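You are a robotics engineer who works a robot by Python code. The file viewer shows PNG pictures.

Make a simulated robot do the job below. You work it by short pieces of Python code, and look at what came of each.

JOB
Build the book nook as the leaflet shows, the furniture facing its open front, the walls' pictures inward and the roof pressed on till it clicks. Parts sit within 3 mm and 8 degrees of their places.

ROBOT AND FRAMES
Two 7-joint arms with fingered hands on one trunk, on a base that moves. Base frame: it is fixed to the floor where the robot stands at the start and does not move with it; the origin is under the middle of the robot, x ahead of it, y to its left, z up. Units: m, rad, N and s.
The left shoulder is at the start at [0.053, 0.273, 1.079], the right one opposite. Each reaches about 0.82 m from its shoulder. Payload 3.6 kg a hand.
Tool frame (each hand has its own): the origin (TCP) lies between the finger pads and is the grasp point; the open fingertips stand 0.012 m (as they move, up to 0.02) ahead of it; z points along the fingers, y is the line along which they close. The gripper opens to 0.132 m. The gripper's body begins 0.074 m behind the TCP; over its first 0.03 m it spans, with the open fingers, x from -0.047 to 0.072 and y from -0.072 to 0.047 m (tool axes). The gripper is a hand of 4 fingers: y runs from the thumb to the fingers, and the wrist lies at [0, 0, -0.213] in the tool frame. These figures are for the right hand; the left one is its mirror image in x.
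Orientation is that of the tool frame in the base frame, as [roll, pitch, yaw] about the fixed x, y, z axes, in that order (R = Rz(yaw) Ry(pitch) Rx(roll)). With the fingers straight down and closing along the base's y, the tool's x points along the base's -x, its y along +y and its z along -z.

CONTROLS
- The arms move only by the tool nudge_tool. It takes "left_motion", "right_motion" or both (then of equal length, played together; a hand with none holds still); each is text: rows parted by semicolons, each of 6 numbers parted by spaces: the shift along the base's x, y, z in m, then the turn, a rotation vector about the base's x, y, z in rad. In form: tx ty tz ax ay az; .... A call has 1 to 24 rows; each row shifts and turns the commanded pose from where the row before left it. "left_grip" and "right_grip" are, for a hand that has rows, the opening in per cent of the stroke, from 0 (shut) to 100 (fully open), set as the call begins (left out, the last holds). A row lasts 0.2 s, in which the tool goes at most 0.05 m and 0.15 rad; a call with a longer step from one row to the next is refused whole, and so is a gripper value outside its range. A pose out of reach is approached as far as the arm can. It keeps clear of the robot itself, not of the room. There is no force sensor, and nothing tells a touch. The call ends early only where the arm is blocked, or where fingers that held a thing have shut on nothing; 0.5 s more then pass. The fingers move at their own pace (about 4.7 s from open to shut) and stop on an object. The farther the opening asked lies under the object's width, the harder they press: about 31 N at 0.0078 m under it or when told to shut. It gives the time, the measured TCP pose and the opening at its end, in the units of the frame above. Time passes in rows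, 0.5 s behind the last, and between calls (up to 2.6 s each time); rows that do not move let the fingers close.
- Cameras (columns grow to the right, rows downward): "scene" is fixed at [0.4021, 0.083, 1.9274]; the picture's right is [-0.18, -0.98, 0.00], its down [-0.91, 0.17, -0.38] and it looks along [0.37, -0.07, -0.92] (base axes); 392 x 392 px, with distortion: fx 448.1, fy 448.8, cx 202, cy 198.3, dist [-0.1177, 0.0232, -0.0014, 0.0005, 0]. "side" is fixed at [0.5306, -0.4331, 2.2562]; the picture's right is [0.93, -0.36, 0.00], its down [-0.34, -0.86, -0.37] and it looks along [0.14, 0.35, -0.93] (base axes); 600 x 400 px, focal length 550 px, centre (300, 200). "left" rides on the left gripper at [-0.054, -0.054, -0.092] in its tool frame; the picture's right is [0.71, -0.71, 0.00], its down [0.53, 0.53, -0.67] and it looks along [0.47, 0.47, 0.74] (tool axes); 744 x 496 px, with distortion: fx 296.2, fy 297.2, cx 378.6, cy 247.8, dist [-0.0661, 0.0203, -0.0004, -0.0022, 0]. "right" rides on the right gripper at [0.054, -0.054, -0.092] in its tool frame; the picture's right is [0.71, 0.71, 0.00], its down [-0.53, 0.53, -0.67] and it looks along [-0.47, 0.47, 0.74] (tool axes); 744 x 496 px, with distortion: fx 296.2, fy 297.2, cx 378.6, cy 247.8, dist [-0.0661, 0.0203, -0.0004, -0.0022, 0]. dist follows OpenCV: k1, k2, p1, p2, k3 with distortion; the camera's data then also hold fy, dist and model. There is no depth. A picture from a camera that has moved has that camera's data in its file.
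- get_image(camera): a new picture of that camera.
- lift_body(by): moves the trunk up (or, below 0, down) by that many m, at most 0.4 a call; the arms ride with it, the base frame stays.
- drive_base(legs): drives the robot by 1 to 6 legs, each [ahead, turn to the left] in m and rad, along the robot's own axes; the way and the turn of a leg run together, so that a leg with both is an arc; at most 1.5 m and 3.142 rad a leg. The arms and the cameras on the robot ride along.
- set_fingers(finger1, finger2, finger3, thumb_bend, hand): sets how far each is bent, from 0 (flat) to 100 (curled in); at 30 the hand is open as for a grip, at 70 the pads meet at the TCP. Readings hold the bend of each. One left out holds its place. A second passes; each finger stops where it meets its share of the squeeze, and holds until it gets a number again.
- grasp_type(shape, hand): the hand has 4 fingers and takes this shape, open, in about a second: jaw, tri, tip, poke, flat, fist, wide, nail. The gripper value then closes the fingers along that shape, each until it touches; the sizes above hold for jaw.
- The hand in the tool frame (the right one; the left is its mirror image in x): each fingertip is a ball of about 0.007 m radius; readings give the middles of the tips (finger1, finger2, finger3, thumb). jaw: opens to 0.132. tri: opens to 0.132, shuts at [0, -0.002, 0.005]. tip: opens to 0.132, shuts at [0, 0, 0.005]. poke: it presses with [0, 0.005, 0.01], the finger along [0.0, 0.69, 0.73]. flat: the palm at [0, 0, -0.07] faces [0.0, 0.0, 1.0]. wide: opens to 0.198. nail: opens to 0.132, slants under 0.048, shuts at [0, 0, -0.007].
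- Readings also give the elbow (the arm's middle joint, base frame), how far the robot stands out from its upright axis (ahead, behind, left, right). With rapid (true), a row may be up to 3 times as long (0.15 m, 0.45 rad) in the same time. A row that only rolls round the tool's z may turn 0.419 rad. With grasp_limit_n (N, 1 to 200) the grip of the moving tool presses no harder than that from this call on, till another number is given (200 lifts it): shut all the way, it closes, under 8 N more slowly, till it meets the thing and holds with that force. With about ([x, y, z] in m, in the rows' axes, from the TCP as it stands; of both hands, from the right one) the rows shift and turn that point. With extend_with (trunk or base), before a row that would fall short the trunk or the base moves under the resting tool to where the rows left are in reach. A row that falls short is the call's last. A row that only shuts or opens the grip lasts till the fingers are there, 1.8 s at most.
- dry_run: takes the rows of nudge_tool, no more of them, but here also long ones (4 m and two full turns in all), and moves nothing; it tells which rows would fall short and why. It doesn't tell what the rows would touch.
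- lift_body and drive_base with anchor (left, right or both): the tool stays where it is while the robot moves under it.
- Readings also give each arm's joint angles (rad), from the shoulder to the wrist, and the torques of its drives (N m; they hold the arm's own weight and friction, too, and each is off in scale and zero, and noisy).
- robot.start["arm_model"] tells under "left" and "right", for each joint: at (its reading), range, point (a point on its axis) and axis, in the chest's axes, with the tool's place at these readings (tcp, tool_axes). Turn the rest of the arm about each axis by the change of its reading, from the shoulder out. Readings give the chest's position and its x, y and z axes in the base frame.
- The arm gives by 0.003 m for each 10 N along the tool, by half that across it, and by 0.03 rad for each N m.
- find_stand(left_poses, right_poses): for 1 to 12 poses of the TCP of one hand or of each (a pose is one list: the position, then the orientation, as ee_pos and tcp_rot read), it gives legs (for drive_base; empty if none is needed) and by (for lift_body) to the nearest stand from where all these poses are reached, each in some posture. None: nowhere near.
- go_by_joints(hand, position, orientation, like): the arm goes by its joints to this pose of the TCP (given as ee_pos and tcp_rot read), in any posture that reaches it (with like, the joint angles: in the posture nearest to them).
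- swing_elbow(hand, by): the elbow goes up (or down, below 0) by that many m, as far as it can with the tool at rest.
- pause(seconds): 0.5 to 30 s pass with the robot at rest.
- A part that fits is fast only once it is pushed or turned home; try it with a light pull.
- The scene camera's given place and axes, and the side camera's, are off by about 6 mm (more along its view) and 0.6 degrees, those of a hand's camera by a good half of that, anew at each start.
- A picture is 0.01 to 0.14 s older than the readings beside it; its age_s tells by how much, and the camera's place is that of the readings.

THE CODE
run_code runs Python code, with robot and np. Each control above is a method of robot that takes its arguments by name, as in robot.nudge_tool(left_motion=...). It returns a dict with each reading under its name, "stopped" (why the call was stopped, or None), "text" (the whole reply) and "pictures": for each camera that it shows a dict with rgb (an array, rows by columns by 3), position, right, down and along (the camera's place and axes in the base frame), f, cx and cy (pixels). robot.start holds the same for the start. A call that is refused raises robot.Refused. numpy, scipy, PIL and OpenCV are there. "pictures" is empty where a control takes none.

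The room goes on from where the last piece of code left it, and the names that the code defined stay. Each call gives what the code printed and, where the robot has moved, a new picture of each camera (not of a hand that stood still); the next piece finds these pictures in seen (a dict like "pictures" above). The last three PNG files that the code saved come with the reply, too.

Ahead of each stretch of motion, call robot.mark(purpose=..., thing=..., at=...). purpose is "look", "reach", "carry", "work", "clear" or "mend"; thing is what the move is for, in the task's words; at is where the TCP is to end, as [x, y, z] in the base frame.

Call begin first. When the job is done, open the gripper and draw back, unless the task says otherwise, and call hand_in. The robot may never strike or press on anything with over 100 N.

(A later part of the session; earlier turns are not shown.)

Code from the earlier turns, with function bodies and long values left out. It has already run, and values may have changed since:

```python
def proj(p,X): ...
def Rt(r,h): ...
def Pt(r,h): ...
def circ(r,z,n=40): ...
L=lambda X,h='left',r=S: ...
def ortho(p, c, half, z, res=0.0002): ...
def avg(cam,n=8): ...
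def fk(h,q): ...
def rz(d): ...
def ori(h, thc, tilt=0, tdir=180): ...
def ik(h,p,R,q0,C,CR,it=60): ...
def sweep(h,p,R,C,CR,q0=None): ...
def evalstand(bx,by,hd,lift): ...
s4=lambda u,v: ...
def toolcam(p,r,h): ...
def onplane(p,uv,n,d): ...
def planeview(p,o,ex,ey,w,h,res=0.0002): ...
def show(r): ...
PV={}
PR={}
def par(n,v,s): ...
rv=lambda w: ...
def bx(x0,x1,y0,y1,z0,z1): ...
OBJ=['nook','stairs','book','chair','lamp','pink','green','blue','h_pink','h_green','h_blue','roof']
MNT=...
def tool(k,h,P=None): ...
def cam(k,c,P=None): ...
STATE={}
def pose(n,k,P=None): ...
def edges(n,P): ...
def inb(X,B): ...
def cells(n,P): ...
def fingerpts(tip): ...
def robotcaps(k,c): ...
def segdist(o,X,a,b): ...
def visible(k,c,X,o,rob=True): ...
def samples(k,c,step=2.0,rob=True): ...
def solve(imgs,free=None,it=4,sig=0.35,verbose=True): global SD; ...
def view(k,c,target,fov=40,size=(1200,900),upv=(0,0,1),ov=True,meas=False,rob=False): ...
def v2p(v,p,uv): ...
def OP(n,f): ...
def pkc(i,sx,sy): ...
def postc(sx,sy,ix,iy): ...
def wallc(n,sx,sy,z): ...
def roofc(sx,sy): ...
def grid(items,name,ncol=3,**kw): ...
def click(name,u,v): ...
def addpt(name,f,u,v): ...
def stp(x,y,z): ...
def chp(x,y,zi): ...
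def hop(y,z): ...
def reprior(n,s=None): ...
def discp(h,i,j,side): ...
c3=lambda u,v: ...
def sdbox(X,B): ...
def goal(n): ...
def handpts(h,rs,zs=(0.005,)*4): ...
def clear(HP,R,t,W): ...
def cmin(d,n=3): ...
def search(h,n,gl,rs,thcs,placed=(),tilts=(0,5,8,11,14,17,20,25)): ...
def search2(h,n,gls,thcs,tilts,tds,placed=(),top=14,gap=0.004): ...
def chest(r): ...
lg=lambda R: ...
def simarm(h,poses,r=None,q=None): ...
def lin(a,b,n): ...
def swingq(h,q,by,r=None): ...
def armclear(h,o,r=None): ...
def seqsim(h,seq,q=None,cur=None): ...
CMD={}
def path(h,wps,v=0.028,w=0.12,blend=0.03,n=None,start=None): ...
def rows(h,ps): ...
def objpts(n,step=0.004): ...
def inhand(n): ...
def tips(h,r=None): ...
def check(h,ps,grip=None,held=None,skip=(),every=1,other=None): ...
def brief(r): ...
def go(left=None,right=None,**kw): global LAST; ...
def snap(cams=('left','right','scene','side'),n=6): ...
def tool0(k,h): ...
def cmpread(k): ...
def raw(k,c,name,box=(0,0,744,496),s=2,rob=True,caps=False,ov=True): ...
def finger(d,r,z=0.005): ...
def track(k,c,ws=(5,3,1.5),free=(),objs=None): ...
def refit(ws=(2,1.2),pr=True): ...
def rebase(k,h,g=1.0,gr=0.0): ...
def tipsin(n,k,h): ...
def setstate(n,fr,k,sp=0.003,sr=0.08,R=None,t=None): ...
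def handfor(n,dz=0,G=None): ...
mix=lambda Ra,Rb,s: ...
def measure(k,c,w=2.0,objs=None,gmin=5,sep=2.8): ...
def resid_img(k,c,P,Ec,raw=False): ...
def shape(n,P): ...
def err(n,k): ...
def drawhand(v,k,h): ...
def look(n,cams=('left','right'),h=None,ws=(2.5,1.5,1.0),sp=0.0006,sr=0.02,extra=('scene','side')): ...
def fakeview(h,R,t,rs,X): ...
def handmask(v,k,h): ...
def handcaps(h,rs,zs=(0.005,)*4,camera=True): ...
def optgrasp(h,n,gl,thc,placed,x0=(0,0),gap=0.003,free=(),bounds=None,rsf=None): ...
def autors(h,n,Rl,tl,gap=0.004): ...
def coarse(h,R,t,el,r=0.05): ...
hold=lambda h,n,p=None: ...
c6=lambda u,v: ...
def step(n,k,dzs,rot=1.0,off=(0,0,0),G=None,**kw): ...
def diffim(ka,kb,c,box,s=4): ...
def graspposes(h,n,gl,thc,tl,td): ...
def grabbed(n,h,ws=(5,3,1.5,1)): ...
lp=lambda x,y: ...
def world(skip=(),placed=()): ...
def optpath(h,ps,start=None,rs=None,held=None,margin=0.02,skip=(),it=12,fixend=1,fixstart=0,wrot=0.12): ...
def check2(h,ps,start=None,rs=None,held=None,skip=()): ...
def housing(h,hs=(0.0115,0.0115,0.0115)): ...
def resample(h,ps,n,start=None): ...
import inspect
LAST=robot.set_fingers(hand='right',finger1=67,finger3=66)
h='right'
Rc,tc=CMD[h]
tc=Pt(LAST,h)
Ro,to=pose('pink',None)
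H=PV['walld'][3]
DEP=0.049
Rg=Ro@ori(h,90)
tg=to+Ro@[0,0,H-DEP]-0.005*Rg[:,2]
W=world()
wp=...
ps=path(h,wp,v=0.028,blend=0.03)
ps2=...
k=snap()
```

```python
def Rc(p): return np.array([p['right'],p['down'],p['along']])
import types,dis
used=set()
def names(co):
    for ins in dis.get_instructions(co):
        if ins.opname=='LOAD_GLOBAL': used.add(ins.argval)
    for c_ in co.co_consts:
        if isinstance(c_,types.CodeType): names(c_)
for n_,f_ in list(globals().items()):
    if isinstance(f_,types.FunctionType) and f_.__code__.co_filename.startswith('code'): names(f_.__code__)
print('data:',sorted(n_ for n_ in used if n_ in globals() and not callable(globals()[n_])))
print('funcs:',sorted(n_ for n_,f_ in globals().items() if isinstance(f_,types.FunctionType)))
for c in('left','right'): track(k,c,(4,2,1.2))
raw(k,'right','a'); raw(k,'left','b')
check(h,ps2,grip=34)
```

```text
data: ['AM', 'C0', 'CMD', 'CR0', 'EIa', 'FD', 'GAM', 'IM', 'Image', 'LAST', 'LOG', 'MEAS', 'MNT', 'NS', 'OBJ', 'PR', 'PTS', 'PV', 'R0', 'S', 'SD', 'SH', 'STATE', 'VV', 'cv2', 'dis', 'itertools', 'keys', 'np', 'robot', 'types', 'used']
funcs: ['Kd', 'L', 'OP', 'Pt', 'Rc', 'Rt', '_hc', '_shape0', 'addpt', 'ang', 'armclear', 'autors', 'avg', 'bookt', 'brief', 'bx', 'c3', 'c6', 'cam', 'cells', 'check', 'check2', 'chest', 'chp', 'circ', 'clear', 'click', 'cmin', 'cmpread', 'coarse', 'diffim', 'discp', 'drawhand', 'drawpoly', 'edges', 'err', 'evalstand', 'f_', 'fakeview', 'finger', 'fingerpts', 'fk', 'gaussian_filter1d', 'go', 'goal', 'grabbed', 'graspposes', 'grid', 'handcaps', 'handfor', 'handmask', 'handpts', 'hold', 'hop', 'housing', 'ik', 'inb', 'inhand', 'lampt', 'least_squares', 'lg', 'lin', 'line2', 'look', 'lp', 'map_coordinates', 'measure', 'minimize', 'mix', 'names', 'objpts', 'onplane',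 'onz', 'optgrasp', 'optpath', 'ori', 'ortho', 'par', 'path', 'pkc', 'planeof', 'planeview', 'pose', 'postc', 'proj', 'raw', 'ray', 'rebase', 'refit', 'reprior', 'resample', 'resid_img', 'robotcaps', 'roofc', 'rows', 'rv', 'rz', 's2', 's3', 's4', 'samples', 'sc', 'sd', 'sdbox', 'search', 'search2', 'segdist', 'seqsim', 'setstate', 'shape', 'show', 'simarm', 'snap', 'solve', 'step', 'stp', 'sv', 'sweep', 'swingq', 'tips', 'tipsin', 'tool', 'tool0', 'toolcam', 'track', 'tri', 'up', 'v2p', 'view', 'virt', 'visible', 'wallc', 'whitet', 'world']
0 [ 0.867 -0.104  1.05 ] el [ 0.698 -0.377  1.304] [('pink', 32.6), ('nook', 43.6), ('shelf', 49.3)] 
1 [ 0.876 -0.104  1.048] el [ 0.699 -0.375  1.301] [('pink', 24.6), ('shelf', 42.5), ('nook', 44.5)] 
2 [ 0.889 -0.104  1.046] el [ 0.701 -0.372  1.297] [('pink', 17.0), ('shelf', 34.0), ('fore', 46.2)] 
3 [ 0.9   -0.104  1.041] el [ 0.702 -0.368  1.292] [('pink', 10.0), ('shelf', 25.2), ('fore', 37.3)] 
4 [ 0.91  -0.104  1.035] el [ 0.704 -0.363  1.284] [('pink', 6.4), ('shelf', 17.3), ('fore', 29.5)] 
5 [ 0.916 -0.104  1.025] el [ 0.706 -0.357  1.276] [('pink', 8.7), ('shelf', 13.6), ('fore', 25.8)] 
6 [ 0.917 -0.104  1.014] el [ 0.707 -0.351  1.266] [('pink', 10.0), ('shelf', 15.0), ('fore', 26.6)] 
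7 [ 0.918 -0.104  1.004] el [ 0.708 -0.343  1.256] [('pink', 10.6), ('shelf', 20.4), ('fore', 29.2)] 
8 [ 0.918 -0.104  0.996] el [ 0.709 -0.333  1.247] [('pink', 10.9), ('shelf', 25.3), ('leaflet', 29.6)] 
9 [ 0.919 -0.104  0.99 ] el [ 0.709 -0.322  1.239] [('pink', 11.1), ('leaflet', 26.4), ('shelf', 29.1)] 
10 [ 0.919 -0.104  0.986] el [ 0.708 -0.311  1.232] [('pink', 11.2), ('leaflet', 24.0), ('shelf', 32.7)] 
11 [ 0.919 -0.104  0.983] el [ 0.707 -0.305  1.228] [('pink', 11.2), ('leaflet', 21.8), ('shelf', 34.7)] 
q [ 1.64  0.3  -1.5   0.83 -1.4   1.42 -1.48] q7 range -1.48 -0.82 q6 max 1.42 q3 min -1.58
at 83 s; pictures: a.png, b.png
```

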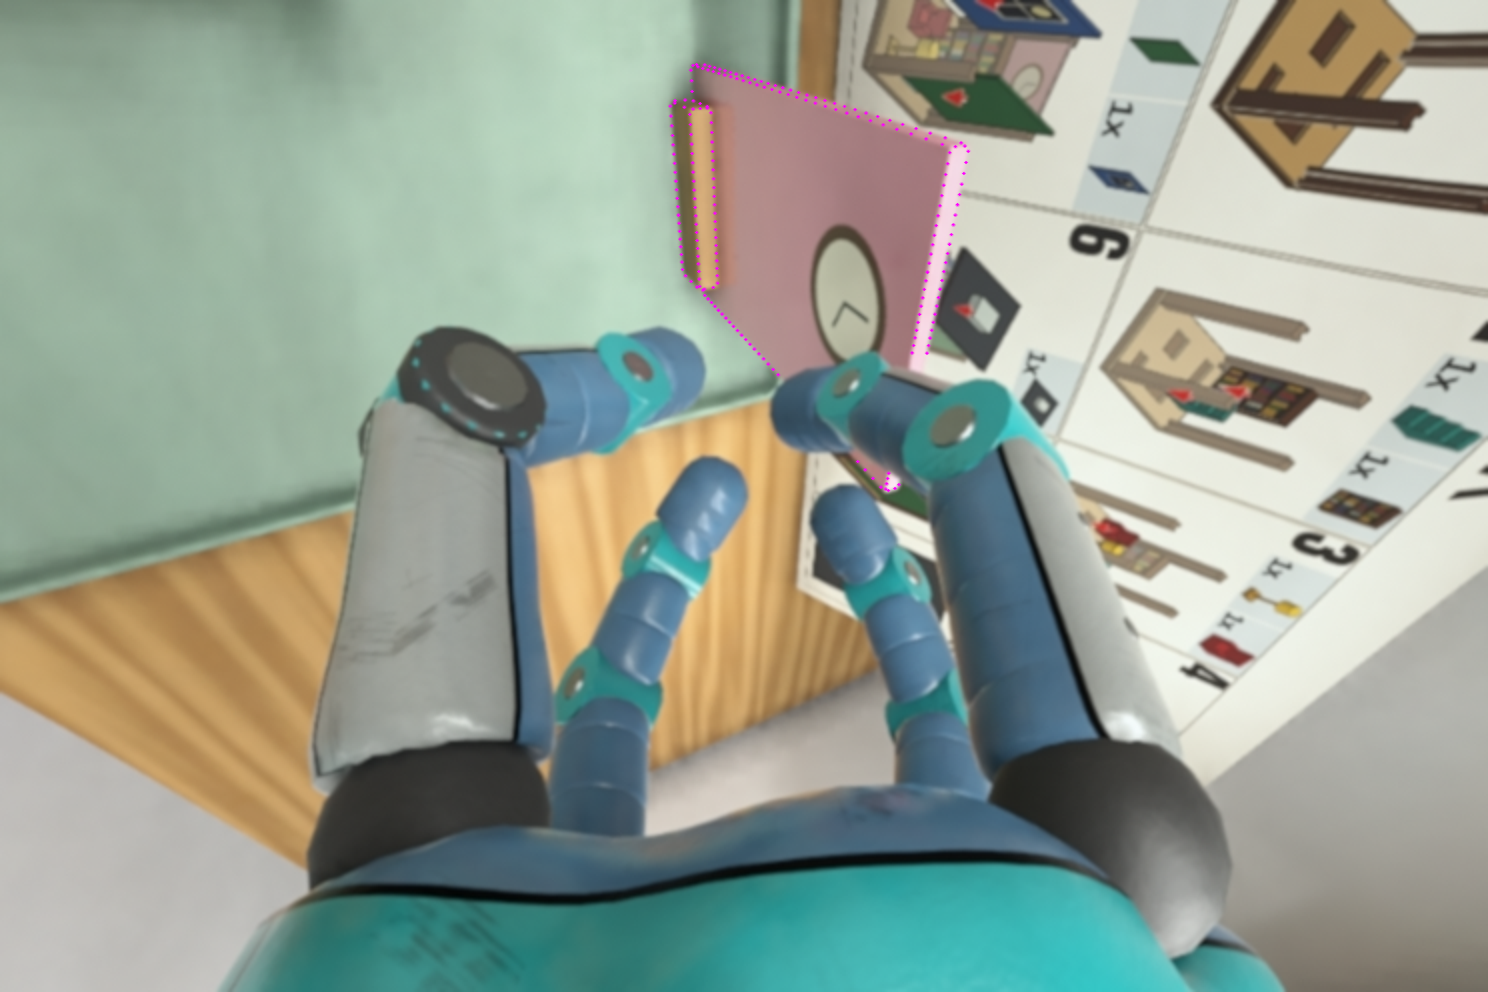

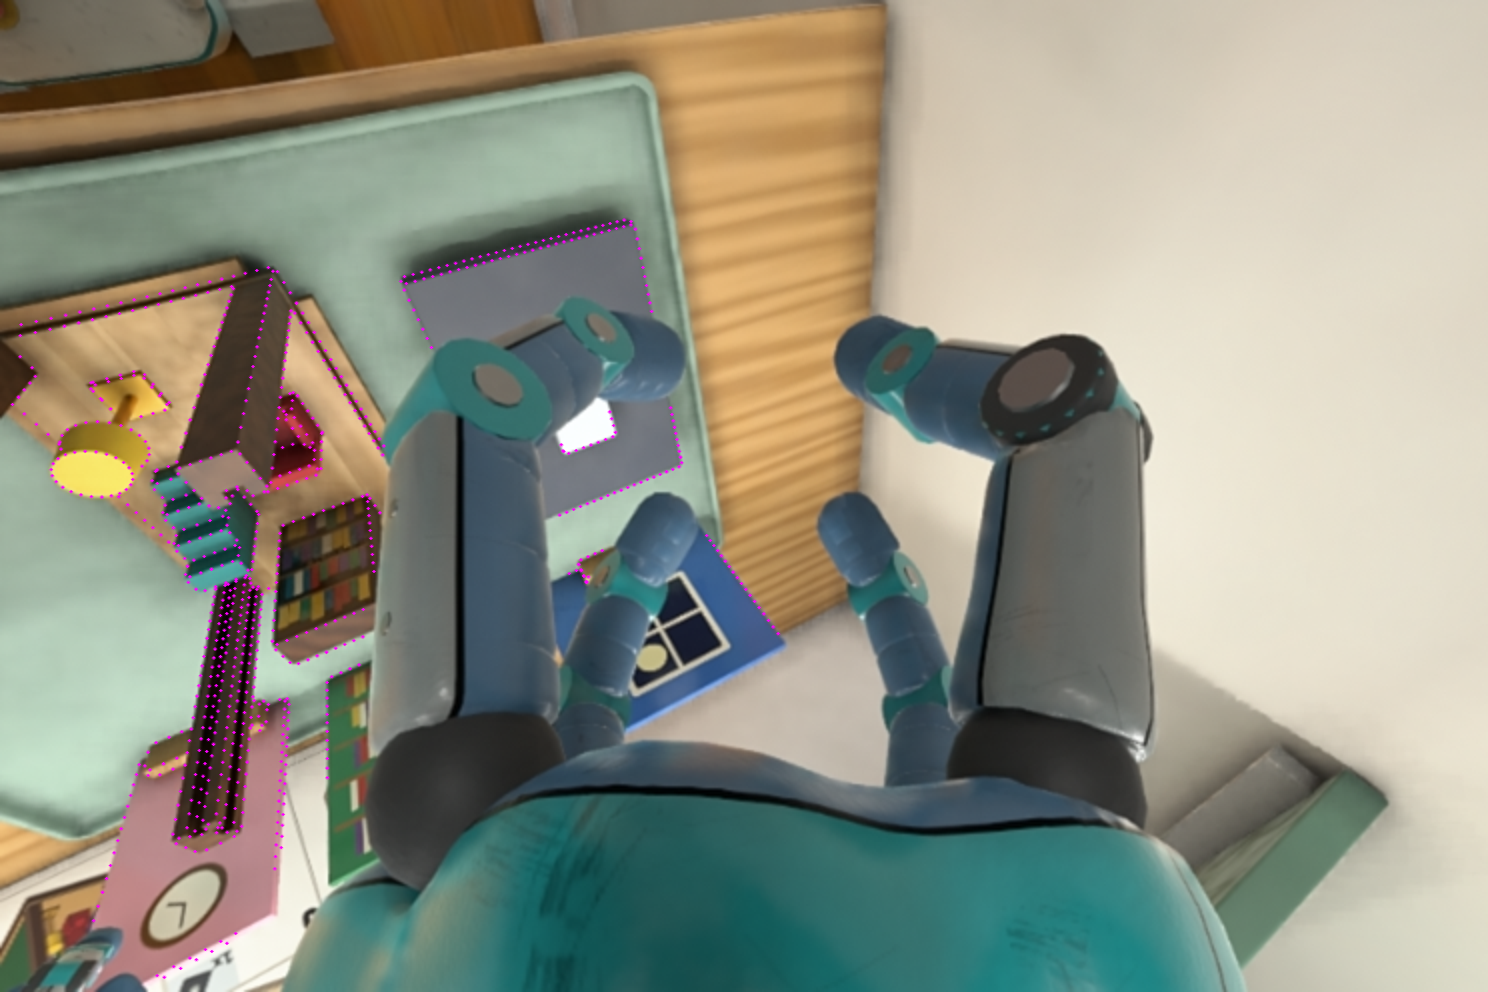

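```python
r=go(right=ps2,right_grip=33)
k=snap()
for c in('left','right'): track(k,c,(4,2,1.2))
print(tipsin('pink',k,'right')); R,t=tool(k,'right'); print(lg(R@Rg.T),t-tg)
raw(k,'right','a')
```

```text
t 86.0 stopped: None chest z 1.1981
left pos [0.6205, 0.2104, 1.1543] err mm [ 0.5  0.4 -0.7] rot [-0.004  0.002 -0.003] w 0.0271 bend [56.0, 56.0, 56.0, 56.0] tips r [0.0287 0.0299 0.03   0.0295] z [0.0052 0.006  0.0048 0.0047] el [0.5314, 0.3604, 1.4454]
right pos [0.9182, -0.1064, 0.9828] err mm [-1.2 -2.  -0.5] rot [-0.001  0.004  0.003] w 0.0446 bend [57.0, 57.0, 57.0, 56.0] tips r [0.0286 0.0289 0.0278 0.0282] z [0.0049 0.0055 0.0051 0.0049] el [0.7096, -0.3105, 1.2296]
{"right joints allow a turn about the tool's z of": [4.538, -1.396]}
shot 33
[[ 0.0197  0.0185  0.1087]
 [ 0.0199 -0.0219  0.1081]
 [-0.0204 -0.0211  0.1085]
 [-0.0205  0.0185  0.1087]]
[-0.0008  0.0007  0.0028] [-0.0006 -0.0015 -0.001 ]
at 86 s; pictures: scene, right, side, a.png
```

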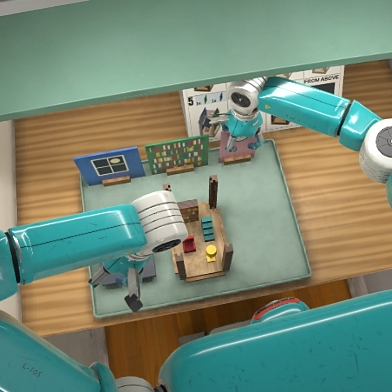

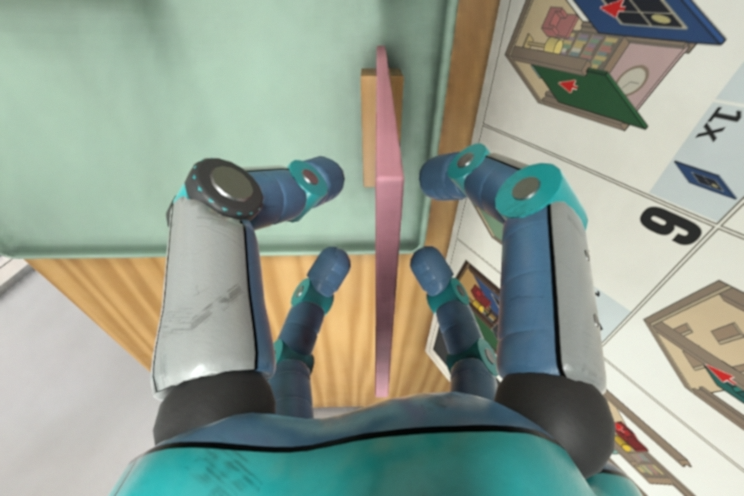

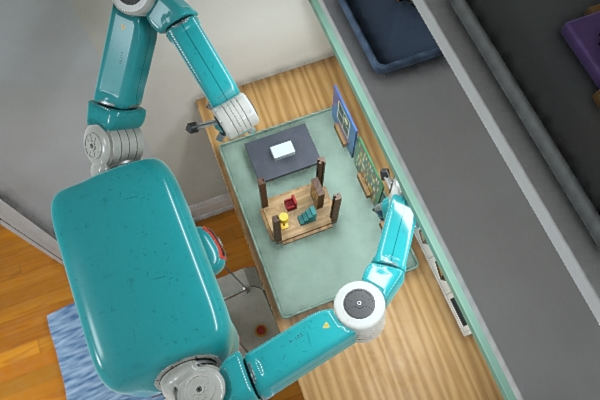

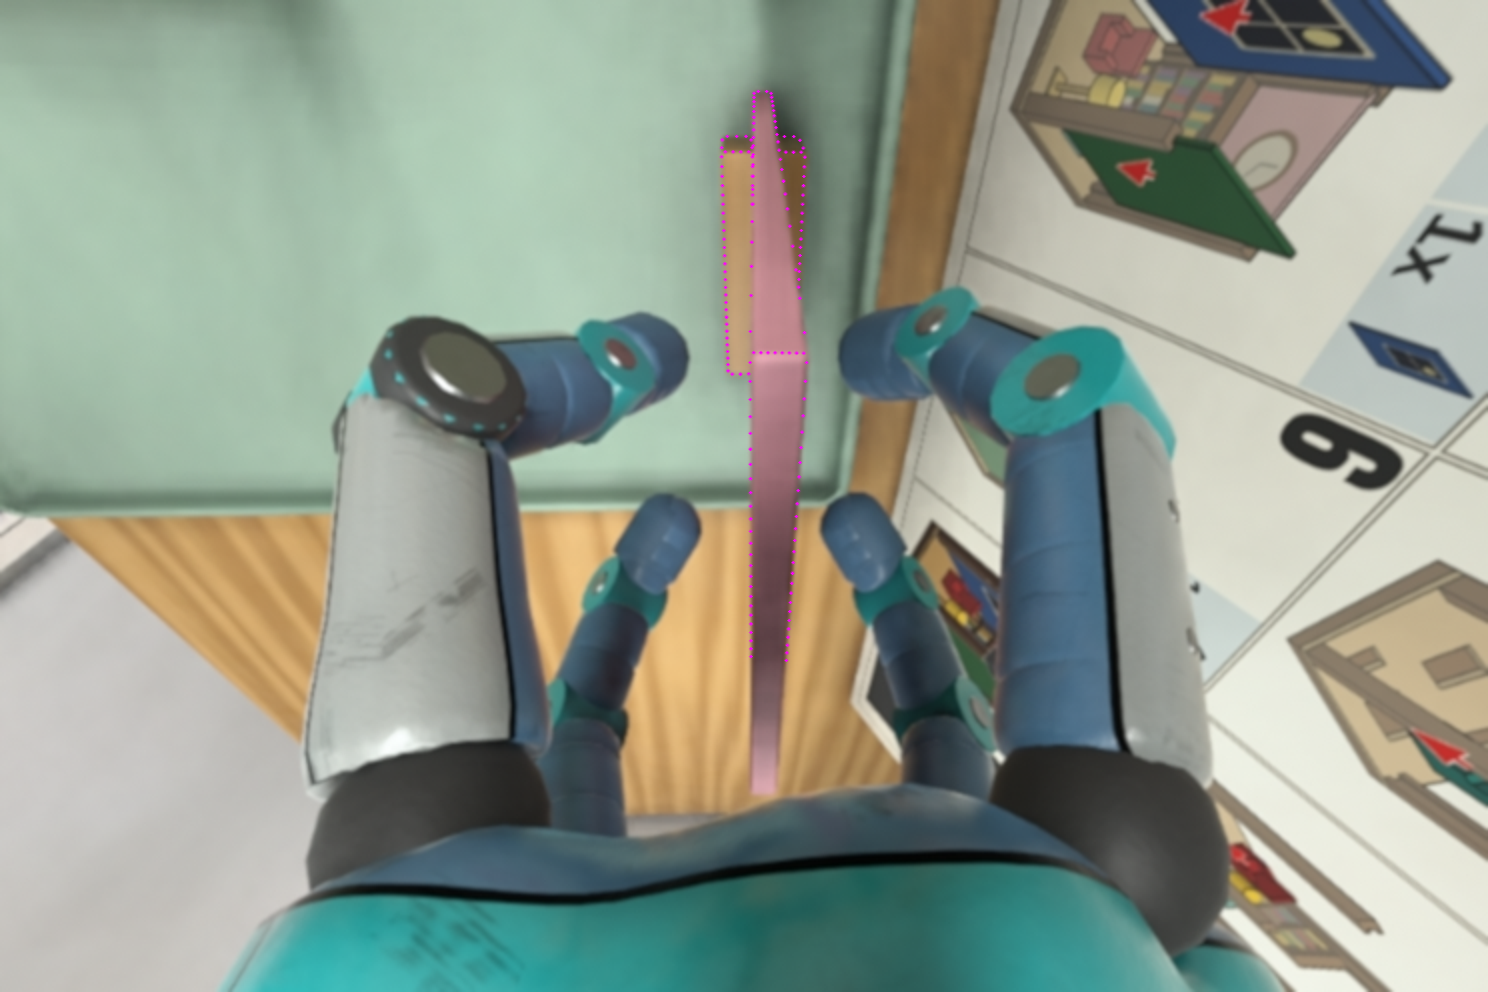

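```python
p_=(CMD[h][0],CMD[h][1]+[0.0012,0.0012,0])
r=go(right=[p_]*7,right_grip=0,grasp_limit_n=22)
k=grabbed('pink','right',ws=(3,1.5,1))
raw(k,'right','a')
```

```text
t 87.8 stopped: None chest z 1.1981
left pos [0.6206, 0.2105, 1.1542] err mm [ 0.6  0.5 -0.8] rot [-0.004  0.002 -0.003] w 0.0271 bend [56.0, 56.0, 56.0, 56.0] tips r [0.0287 0.0299 0.03   0.0295] z [0.0052 0.006  0.0048 0.0047] el [0.5299, 0.361, 1.4455]
right pos [0.9209, -0.1043, 0.9831] err mm [ 0.3 -1.1 -0.2] rot [0.001 0.004 0.005] w 0.0054 bend [68.0, 69.0, 68.0, 68.0] tips r [0.0086 0.0088 0.0099 0.0101] z [0.0056 0.0051 0.0053 0.0053] el [0.7067, -0.3052, 1.2283]
{"right joints allow a turn about the tool's z of": [4.538, -1.396]}
shot 34
shift [-0.1 -0.5 -2.1] [-0.1 -0.3  1.5]
[[ 0.0078  0.0056  0.1062]
 [ 0.0081 -0.0063  0.1066]
 [-0.0048 -0.008   0.1064]
 [-0.0054  0.007   0.1065]]
at 88 s; pictures: scene, right, side, a.png
```

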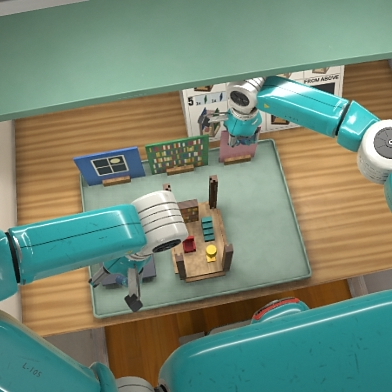

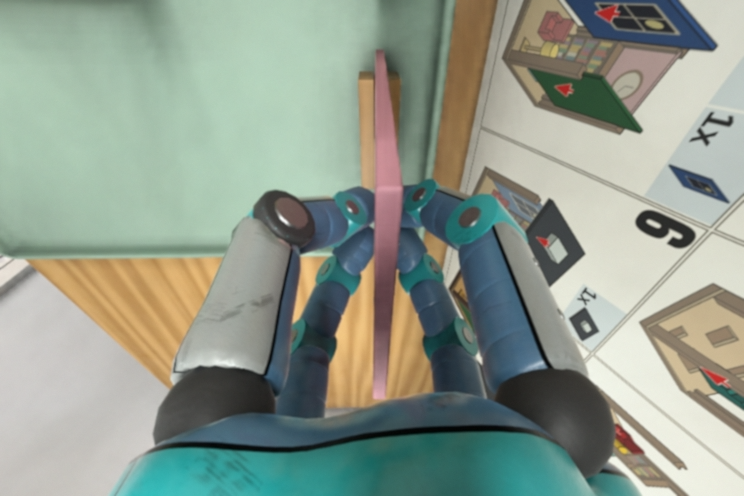

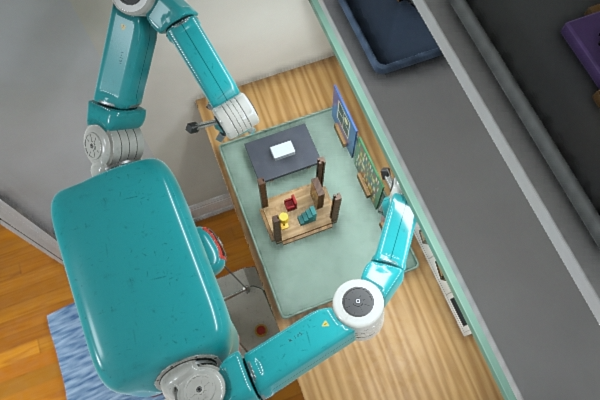

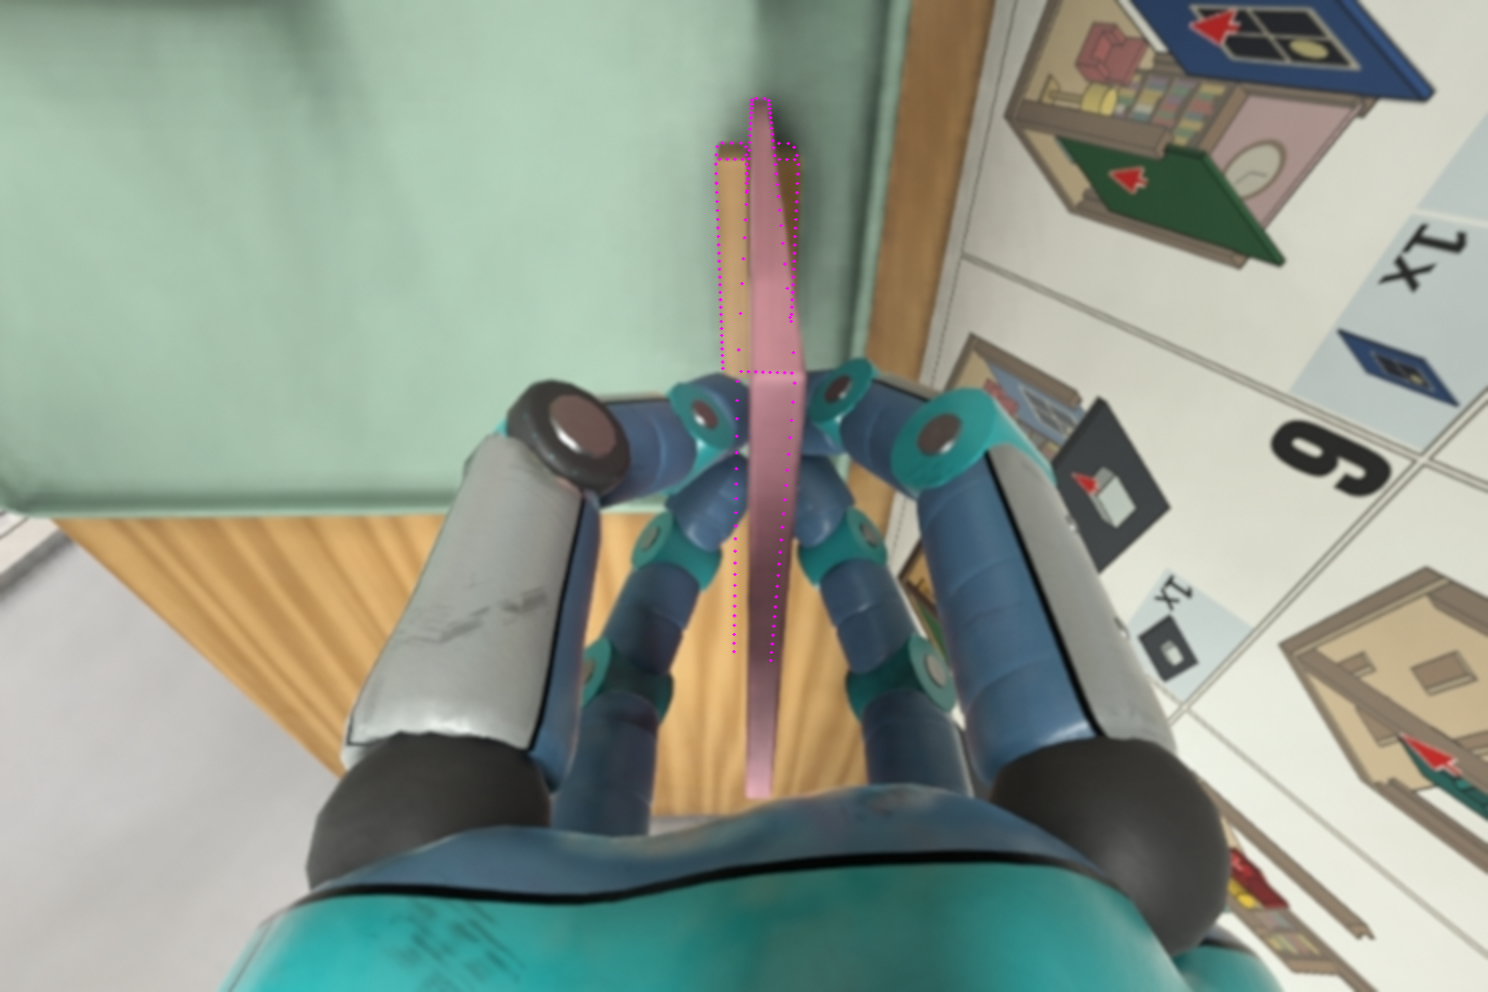

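```python
if '_samples0' not in globals(): _samples0=samples
def samples(k,c,step=2.0,rob=True):
    o=_samples0(k,c,step,rob); p=cam(k,c)
    for n in('pink','green','blue'):
        R,t=pose(n,k); cl=R.T@(p['position']-t)
        if c in MNT and abs(cl[0])<0.0065:
            oi=OBJ.index(n); o=o[o[:,0]!=oi]; E=edges(n,PV); out=[]
            for ei,(a,b) in enumerate(E):
                if min(a[2],b[2])>0.1 or min(a[1]*np.sign(cl[1]),b[1]*np.sign(cl[1]))>0.01:
                    tt=np.linspace(0.01,0.99,200); X=(a+tt[:,None]*(b-a))@R.T+t; u=proj(p,X); s=np.r_[0,np.cumsum(np.linalg.norm(np.diff(u,axis=0),axis=1))]
                    m=max(1,int(s[-1]/step)); tt=np.interp((np.arange(m)+.5)/m*s[-1],s,tt); X=(a+tt[:,None]*(b-a))@R.T+t; u=proj(p,X)
                    tg=proj(p,X+R@(b-a)*1e-3)-u; tg/=np.linalg.norm(tg,axis=1)[:,None]
                    out.append(np.c_[np.full(m,oi),np.full(m,ei),tt,X,u,tg,np.ones(m)][(u[:,1]>4)&(u[:,1]<491)&(u[:,0]>4)&(u[:,0]<739)])
            o=np.concatenate([o]+out)
    return o
def fitw(n,k,cams,ws=(2.5,1.5,1.0),sp=0.002,sr=0.02,fr=None,R=None,t=None):
    nm=setstate(n,STATE[n][0] if fr is None else fr,k,sp,sr,R,t)
    for w in ws:
        for c in cams: measure(k,c,w if c in MNT else min(w,1.5),sep=2.4)
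        solve([(k,c) for c in cams],free=[nm],it=2,verbose=(w==ws[-1]))
    print('moved',((PV[nm][:3]-PR[nm][0][:3])*1000).round(2),np.degrees(PV[nm][3:]).round(2),'sd',(SD[nm]*1000).round(2))
Rw,tw=pose('pink',33)
fitw('pink',k,('right',),ws=(5,3,1.5,1),R=rv([0,0.012,0])@Rw,t=tw,sp=0.001)
print(tipsin('pink',k,'right')); R,t=pose('pink',k); print(t,lg(R))
raw(k,'right','a',box=(280,20,480,420),s=3)
```

```text
Traceback (most recent call last):
  File "code88", line 23, in <module>
    fitw('pink',k,('right',),ws=(5,3,1.5,1),R=rv([0,0.012,0])@Rw,t=tw,sp=0.001)
    ~~~~^^^^^^^^^^^^^^^^^^^^^^^^^^^^^^^^^^^^^^^^^^^^^^^^^^^^^^^^^^^^^^^^^^^^^^^
  File "code88", line 19, in fitw
    for c in cams: measure(k,c,w if c in MNT else min(w,1.5),sep=2.4)
                   ~~~~~~~^^^^^^^^^^^^^^^^^^^^^^^^^^^^^^^^^^^^^^^^^^^
  File "code31", line 4, in measure
    s=samples(k,c); img=SH[k][c]['rgb'].astype(float);
  File "code88", line 11, in samples
    m=max(1,int(s[-1]/step)); tt=np.interp((np.arange(m)+.5)/m*s[-1],s,tt); X=(a+tt[:,None]*(b-a))@R.T+t; u=proj(p,X)
                                            ~~~~~~~~~^^^
numpy._core._exceptions._ArrayMemoryError: Unable to allocate 10.2 GiB for an array with shape (1365094841,) and data type int64
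at 88 s; pictures: none, as the robot has not moved
```

```python
src=inspect.getsource(samples).replace("if c in MNT and abs(cl[0])<0.0065:","if c in MNT and abs(cl[0])<0.0065 and abs(cl[1])<0.13 and (t+R@[0,0,0.11]-p['position'])@p['along']>0.09:")
exec(src)
fitw('pink',k,('right',),ws=(5,3,1.5,1),R=rv([0,0.012,0])@Rw,t=tw,sp=0.001)
print(tipsin('pink',k,'right')); R,t=pose('pink',k); print(t,lg(R))
raw(k,'right','a',box=(280,20,480,420),s=3)
```

```text
{(34, 'right'): (374, 0.31)}
moved [ 0.19 -0.12 -0.86] [-0.05  0.01  0.46] sd [0.13 0.14 0.09 0.78 0.76 1.42]
[[ 0.0065  0.0062  0.108 ]
 [ 0.0066 -0.0058  0.1085]
 [-0.0063 -0.0072  0.1083]
 [-0.0066  0.0078  0.1082]]
[ 0.9225 -0.1044  0.8688] [-0.0004 -0.0178 -0.0074]
at 88 s; pictures: a.png
```

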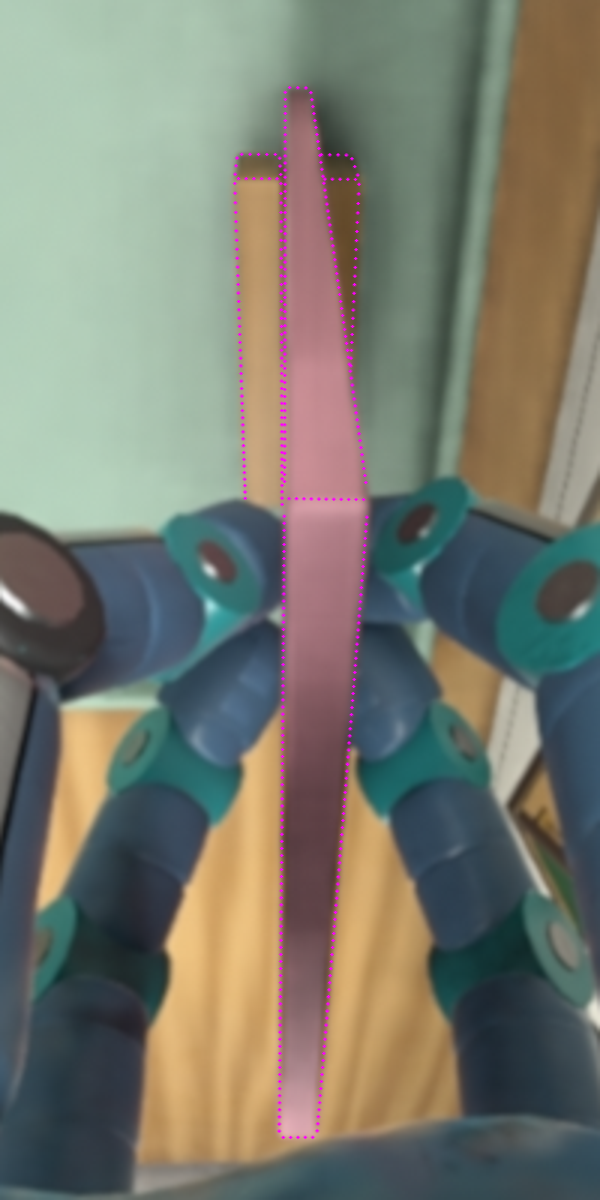

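```python
def hw(n): return PV['walld'][1 if n=='pink' else 2]
def wallG(n,dz,al=0.0,off=(0,0)):
    # lower corner dz over the post tops; al>0: the +y (own axes) corner leads
    Rn,tn=goal(n); R=Rn@rv([-al,0,0]); z=dz+abs(al)*hw(n)
    return R,tn+Rn@[off[0],off[1]+min(z,0)*al*0.5,PV['nookd'][4]+z]
def corners(n,k):
    R,t=pose(n,k); Rn,tn=goal(n)
    for s in(1,-1):
        c=Rn.T@(t+R@[0,s*hw(n),0]-tn)-[0,s*hw(n),PV['nookd'][4]]; print('corner',s,'across,along,up mm',(c*1000).round(2))
    print('turn mrad (in plane, lean, yaw)',(lg(Rn.T@R)*1000).round(1))
h='right'; Ra,ta=CMD[h]; Rw,_=pose('pink',k)
Rb,tb=handfor('pink',G=wallG('pink',0.012,0.025)); print(tb,lg(Rb@Ra.T))
wp=[(Ra,ta+Rw[:,2]*0.031),(Ra,ta+[-0.03,0,0.032]),(mix(Ra,Rb,0.2),[0.805,-0.098,1.02]),(mix(Ra,Rb,0.6),[0.788,-0.085,1.19]),(Rb,tb+[-0.002,-0.01,0.018]),(Rb,tb)]
pa=path(h,wp[:2],v=0.012,blend=0.006)[:-3]; 
pb=path(h,wp[2:],v=0.028,blend=0.025,start=pa[-1]); ps=pa+pb
check2(h,ps,held='pink'); check(h,ps[-6:],held='pink')
```

```text
[0.8008 0.0387 1.1715] [-0.0265  0.0227  0.0125]
0 [ 0.921 -0.103  0.988] step 4 0.00 el [-0.303  1.23 ] [('leaflet', 20.6), ('shelf', 30.3)] [('h_pink', -0.6)]
1 [ 0.92  -0.103  0.996] step 9 0.00 el [-0.304  1.234] [('leaflet', 20.8), ('shelf', 21.5)] [('h_pink', -0.5)]
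2 [ 0.92  -0.103  1.008] step 11 0.00 el [-0.304  1.241] [('shelf', 10.1), ('fore', 17.3)] [('h_pink', -0.3)]
3 [ 0.915 -0.103  1.014] step 8 0.00 el [-0.31   1.246] [('shelf', 3.6), ('fore', 11.5)] [('h_pink', 5.9)]
4 [ 0.905 -0.103  1.015] step 10 0.00 el [-0.32   1.249] [('shelf', 3.1), ('fore', 11.2)] [('h_pink', 10.5)]
5 [ 0.884 -0.102  1.016] step 21 0.00 el [-0.335  1.255] [('shelf', 2.0), ('fore', 11.6)] [('h_pink', 13.9)]
6 [ 0.857 -0.1    1.017] step 27 0.00 el [-0.35   1.261] [('shelf', 1.2), ('fore', 14.5)] [('h_pink', 33.5)]
7 [ 0.829 -0.099  1.019] step 27 0.00 el [-0.361  1.267] [('shelf', 4.8), ('fore', 25.6)] [('nook', 34.5)]
8 [ 0.81  -0.098  1.028] step 22 0.00 el [-0.366  1.275] [('shelf', 15.4), ('fore', 33.6)] [('nook', 27.7)]
9 [ 0.802 -0.096  1.05 ] step 23 0.00 el [-0.367  1.288] [('shelf', 19.2), ('fore', 31.4)] [('nook', 25.9)]
10 [ 0.799 -0.094  1.077] step 27 0.00 el [-0.365  1.302] [('shelf', 18.3), ('fore', 31.3)] [('nook', 24.1)]
11 [ 0.797 -0.092  1.104] step 27 0.00 el [-0.363  1.315] [('shelf', 20.0), ('fore', 34.6)] [('nook', 22.3)]
12 [ 0.794 -0.09   1.131] step 27 0.00 el [-0.359  1.329] [('shelf', 25.3), ('fore', 45.5)] [('nook', 20.6)]
13 [ 0.791 -0.087  1.158] step 27 0.00 el [-0.355  1.342] [('shelf', 32.7), ('fore', 62.7)] [('nook', 19.1)]
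14 [ 0.789 -0.081  1.18 ] step 23 0.00 el [-0.345  1.352] [('shelf', 31.2), ('fore', 79.6)] [('nook', 18.2)]
15 [ 0.79  -0.063  1.19 ] step 21 0.00 el [-0.324  1.356] [('shelf', 30.7), ('fore', 86.1)] [('nook', 25.2)]
16 [ 0.793 -0.036  1.19 ] step 27 0.00 el [-0.294  1.354] [('shelf', 28.0), ('fore', 84.4)] [('nook', 30.5)]
17 [ 0.795 -0.009  1.19 ] step 27 0.00 el [-0.261  1.35 ] [('shelf', 25.2), ('fore', 82.6)] [('nook', 30.9)]
18 [0.798 0.017 1.187] step 26 0.00 el [-0.227  1.344] [('shelf', 22.5), ('fore', 78.8)] [('nook', 29.4)]
19 [0.8   0.034 1.181] step 18 0.00 el [-0.203  1.336] [('shelf', 20.4), ('fore', 72.2)] [('nook', 21.1)]
20 [0.801 0.039 1.172] step 10 0.00 el [-0.197  1.33 ] [('shelf', 19.5), ('fore', 64.4)] [('nook', 12.0)]
q [ 2.06  0.05 -1.35  0.67 -1.2   1.74 -1.26] min [ 1.64  0.05 -1.49  0.67 -1.41  1.42 -1.49] max [ 2.07  0.56 -1.32  1.51 -1.18  1.75 -1.02]
0 [ 0.79  -0.063  1.19 ] el [ 0.681 -0.324  1.354] [('shelf', 30.7), ('fore', 86.1), ('arm', 130.6)] [('nook', 30.4), ('shelf', 85.4)]
1 [ 0.793 -0.036  1.19 ] el [ 0.677 -0.294  1.352] [('shelf', 28.0), ('fore', 84.4), ('arm', 123.6)] [('nook', 30.8), ('shelf', 83.0)]
2 [ 0.795 -0.009  1.19 ] el [ 0.67  -0.261  1.349] [('shelf', 25.2), ('fore', 82.6), ('arm', 116.6)] [('nook', 31.2), ('shelf', 80.7)]
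3 [0.798 0.017 1.187] el [ 0.659 -0.227  1.343] [('shelf', 22.5), ('fore', 78.8), ('arm', 106.6)] [('nook', 29.4), ('shelf', 79.8)]
4 [0.8   0.034 1.181] el [ 0.65  -0.203  1.335] [('shelf', 20.4), ('fore', 72.2), ('arm', 94.5)] [('nook', 21.1), ('shelf', 82.4)]
5 [0.801 0.039 1.172] el [ 0.649 -0.197  1.33 ] [('shelf', 19.5), ('fore', 64.4), ('arm', 90.3)] [('nook', 12.0), ('book', 78.0)]
q [ 2.06  0.05 -1.34  0.67 -1.21  1.74 -1.26] q7 range -1.26 -1.08 q6 max 1.76 q3 min -1.34
at 88 s; pictures: none, as the robot has not moved
```

```python
wp=[(Ra,ta+Rw[:,2]*0.0285),(Ra,ta+[-0.03,0,0.0285]),(mix(Ra,Rb,0.0),[0.802,-0.098,1.009]),(mix(Ra,Rb,0.6),[0.788,-0.085,1.19]),(Rb,tb+[-0.001,-0.004,0.022]),(Rb,tb)]
pa=path(h,wp[:2],v=0.011,blend=0.005)[:-3]; pb=path(h,wp[2:],v=0.028,blend=0.022,start=pa[-1]); ps=pa+pb
W=world(('pink',)); Rl,tl=inhand('pink'); X=objpts('pink')@Rl.T+tl
for R,t in ps[:7]: print(t.round(4),cmin(clear((X,X[:,0]*0),R,t,W),1))
robot.mark(purpose='carry',thing='back wall',at=[float(x) for x in handfor('pink')[1].round(4)])
r=go(right=ps)
def lookw(n,cams=('left','right'),**kw):
    k=snap()
    for c in cams: track(k,c,(4,2,1.2),objs=[o for o in OBJ if o!=n])
    h=STATE[n][0]
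    if h in cams: fitw(n,k,(h,),ws=(4,2.5),sp=0.001,sr=0.02)
    fitw(n,k,cams,**kw); corners(n,k); return k
k=lookw('pink')
raw(k,'right','a',box=(260,0,500,420),s=3); raw(k,'left','b',box=(0,296,250,496),s=5)
```

```text
[ 0.9205 -0.1032  0.9875] [('h_pink', -0.5)]
[ 0.9204 -0.1032  0.9959] [('h_pink', -0.4)]
[ 0.9202 -0.1032  1.0068] [('h_pink', 2.8)]
[ 0.9141 -0.1032  1.0118] [('h_pink', 7.7)]
[ 0.9039 -0.1027  1.0116] [('h_pink', 7.9)]
[ 0.8833 -0.1018  1.011 ] [('h_pink', 23.3)]
[ 0.8565 -0.1005  1.0104] [('table', 27.9)]
t 92.3 stopped: None chest z 1.1981
left pos [0.6204, 0.2102, 1.1543] err mm [ 0.4  0.2 -0.7] rot [-0.002  0.003 -0.002] w 0.0271 bend [56.0, 56.0, 56.0, 56.0] tips r [0.0287 0.0299 0.03   0.0295] z [0.0052 0.006  0.0048 0.0047] el [0.5299, 0.361, 1.4455]
right pos [0.7964, 0.0153, 1.1905] err mm [ -4.4 -23.4  19. ] rot [0.002 0.001 0.001] w 0.0057 bend [69.0, 69.0, 69.0, 68.0] tips r [0.0086 0.008  0.0088 0.0078] z [0.0056 0.0046 0.0051 0.005 ] el [0.6583, -0.2281, 1.3488]
{'right hand out of reach, approached as far as the arm can': "row 20 (row 20: the arm would meet the robot's body; short by 0.008 m and 0.0 rad)", "right joints allow a turn about the tool's z of": [0.524, -1.745]}
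shot 35
{(35, 'right'): (1171, 0.16)}
moved [-1.23  0.15 -0.48] [ 0.36 -0.44 -0.29] sd [0.17 0.18 0.11 1.   0.94 1.26]
{(35, 'left'): (1132, 0.12), (35, 'right'): (1132, 0.14)}
moved [-0.15  0.09 -0.34] [-0.08 -0.09  0.  ] sd [0.11 0.19 0.11 0.97 0.69 1.09]
corner 1 across,along,up mm [ -4.56 -24.16  32.3 ]
corner -1 across,along,up mm [ -4.09 -24.13  34.68]
turn mrad (in plane, lean, yaw) [-25.6  12.3   4.9]
at 92 s; pictures: scene, right, side, a.png, b.png
```

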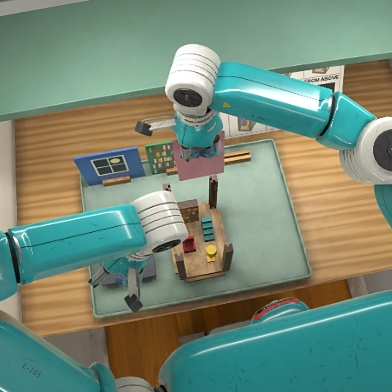

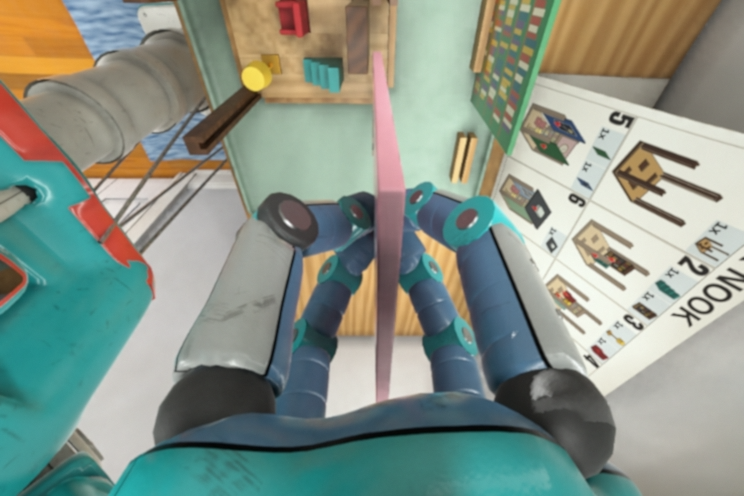

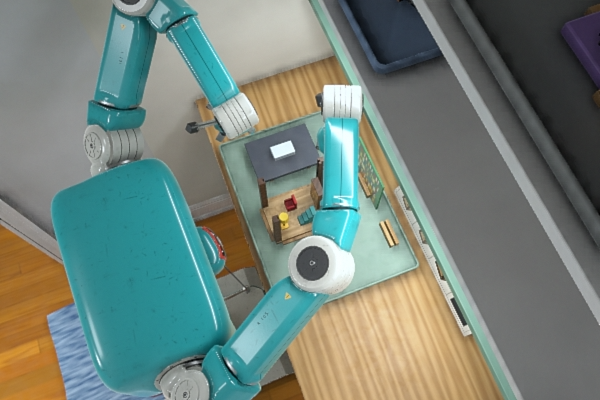

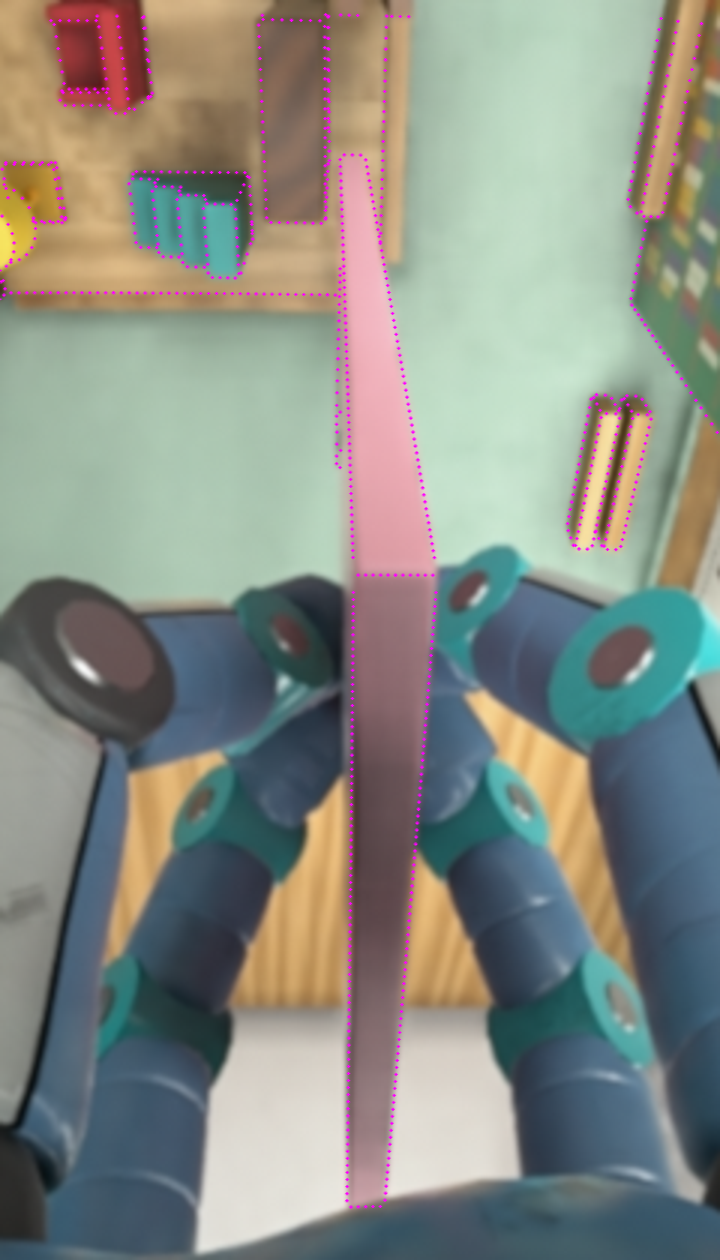

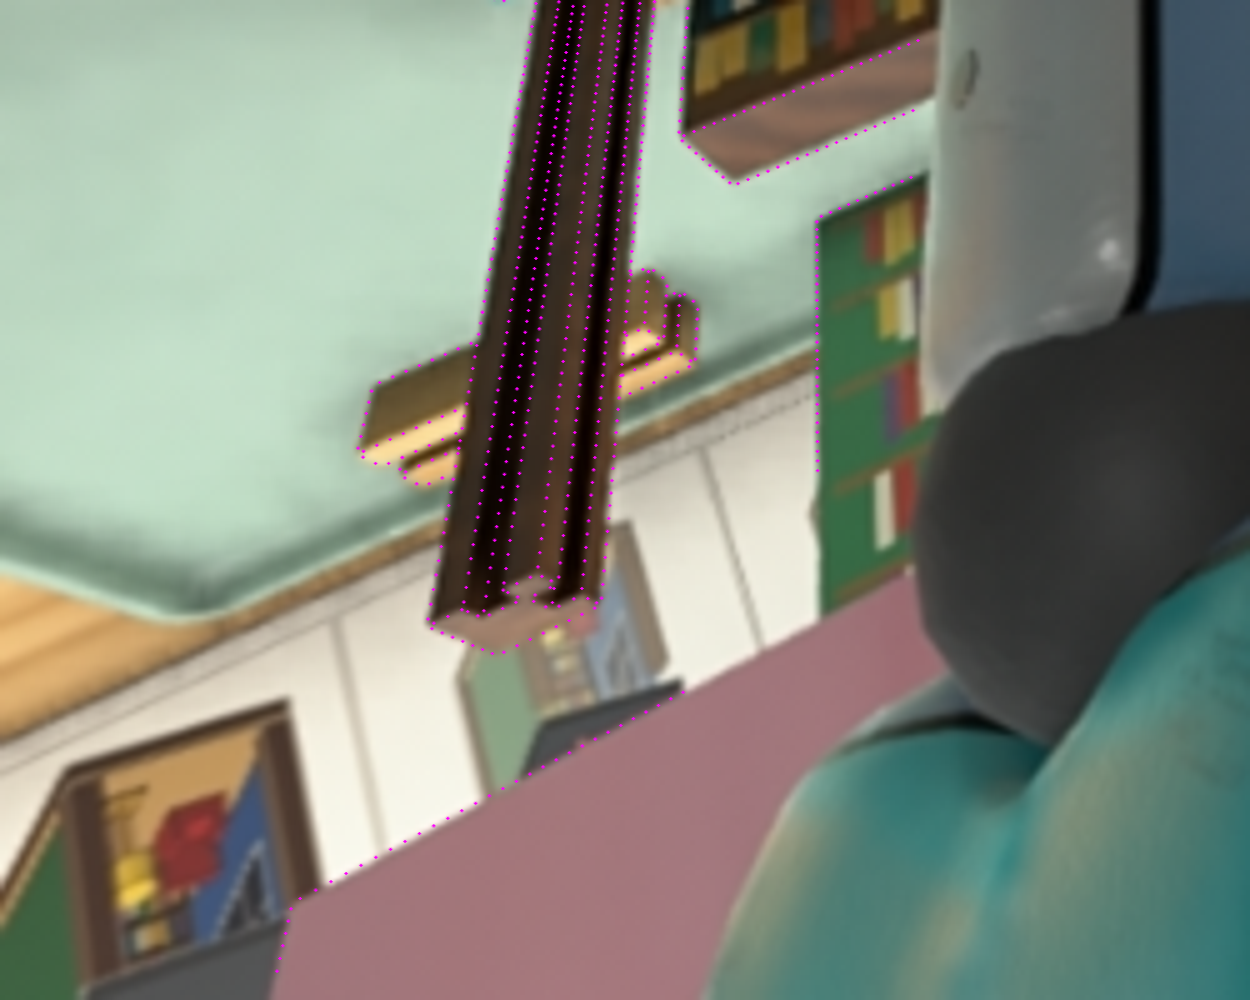

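```python
print(LAST['text'])
CMD['right']=tool(k,'right')
def dry(h,ps):
    r=robot.dry_run(**{h+'_motion':rows(h,ps)}); print(r['text'][:900]); return r
Rb,tb=handfor('pink',G=wallG('pink',0.008,0.025)); print(tb)
try:
    r=dry(h,lin(CMD[h],(Rb,tb),8))
    r=dry(h,lin(CMD[h],handfor('pink'),20))
except Exception as e: print(e)
```

```text
time: 92.3
left_ee_pos: [0.6204, 0.2102, 1.1543]
left_tcp_rot: [-2.742, -0.344, 0.642]
left_width: 0.0271
left_shape: fingers
left_bend: [56.0, 56.0, 56.0, 56.0]
left_fingertips: [[-0.0287, -0.0006, 0.0052], [-0.0003, 0.0299, 0.006], [0.03, 0.0008, 0.0048], [-0.0001, -0.0295, 0.0047]]
left_joint angles: [2.379, 1.138, -1.888, 2.353, -1.072, 1.644, -2.639]
left_joint torques: [8.23, 0.98, 3.53, -2.03, -0.06, 0.38, -0.08]
left_elbow: [0.5299, 0.361, 1.4455]
right_ee_pos: [0.7964, 0.0153, 1.1905]
right_tcp_rot: [3.121, 0.014, 0.8]
right_width: 0.0057
right_shape: jaw
right_bend: [69.0, 69.0, 69.0, 68.0]
right_fingertips: [[0.0086, 0.0004, 0.0056], [-0.0002, 0.008, 0.0046], [-0.0088, 0.0004, 0.0051], [0.0003, -0.0078, 0.005]]
right_joint angles: [2.059, 0.171, -1.326, 0.833, -1.189, 1.758, -1.208]
right_joint torques: [13.86, 6.49, 4.82, -0.91, 0.02, -0.07, -0.06]
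right_elbow: [0.6583, -0.2281, 1.3488]
right hand out of reach, approached as far as the arm can: row 20 (row 20: the arm would meet the robot's body; short by 0.008 m and 0.0 rad)
right joints allow a turn about the tool's z of: [0.524, -1.745]
trunk travel left (down, up): [-0.475, 0.2]
robot x, y, heading: [0.346, -0.078, 0.043]
stands out: [0.505, 0.257, 0.502, 0.352]
chest position: [0.3467, -0.0778, 1.1981]
chest axes: [[0.999, 0.0416, -0.0156], [-0.0416, 0.9991, 0.0003], [0.0156, 0.0004, 0.9999]]
[0.8004 0.0395 1.1667]
right hand would fall short: row 2, 3, 4, 5, 6, 7, 8 (row 2: the arm would meet the robot's body; short by 0.004 m and 0.0 rad; the last pose is in reach with the trunk moved by 0.1 m; with extend_with the robot looks for a place from which the rows are in reach)
right fingertips at the last pose, as now bent (base frame): [[0.807, 0.045, 1.161], [0.806, 0.033, 1.162], [0.794, 0.032, 1.161], [0.795, 0.044, 1.161]]
every row is in reach
right fingertips at the last pose, as now bent (base frame): [[0.806, 0.043, 0.991], [0.805, 0.031, 0.991], [0.793, 0.031, 0.991], [0.794, 0.043, 0.991]]
at 92 s; pictures: scene, side
```

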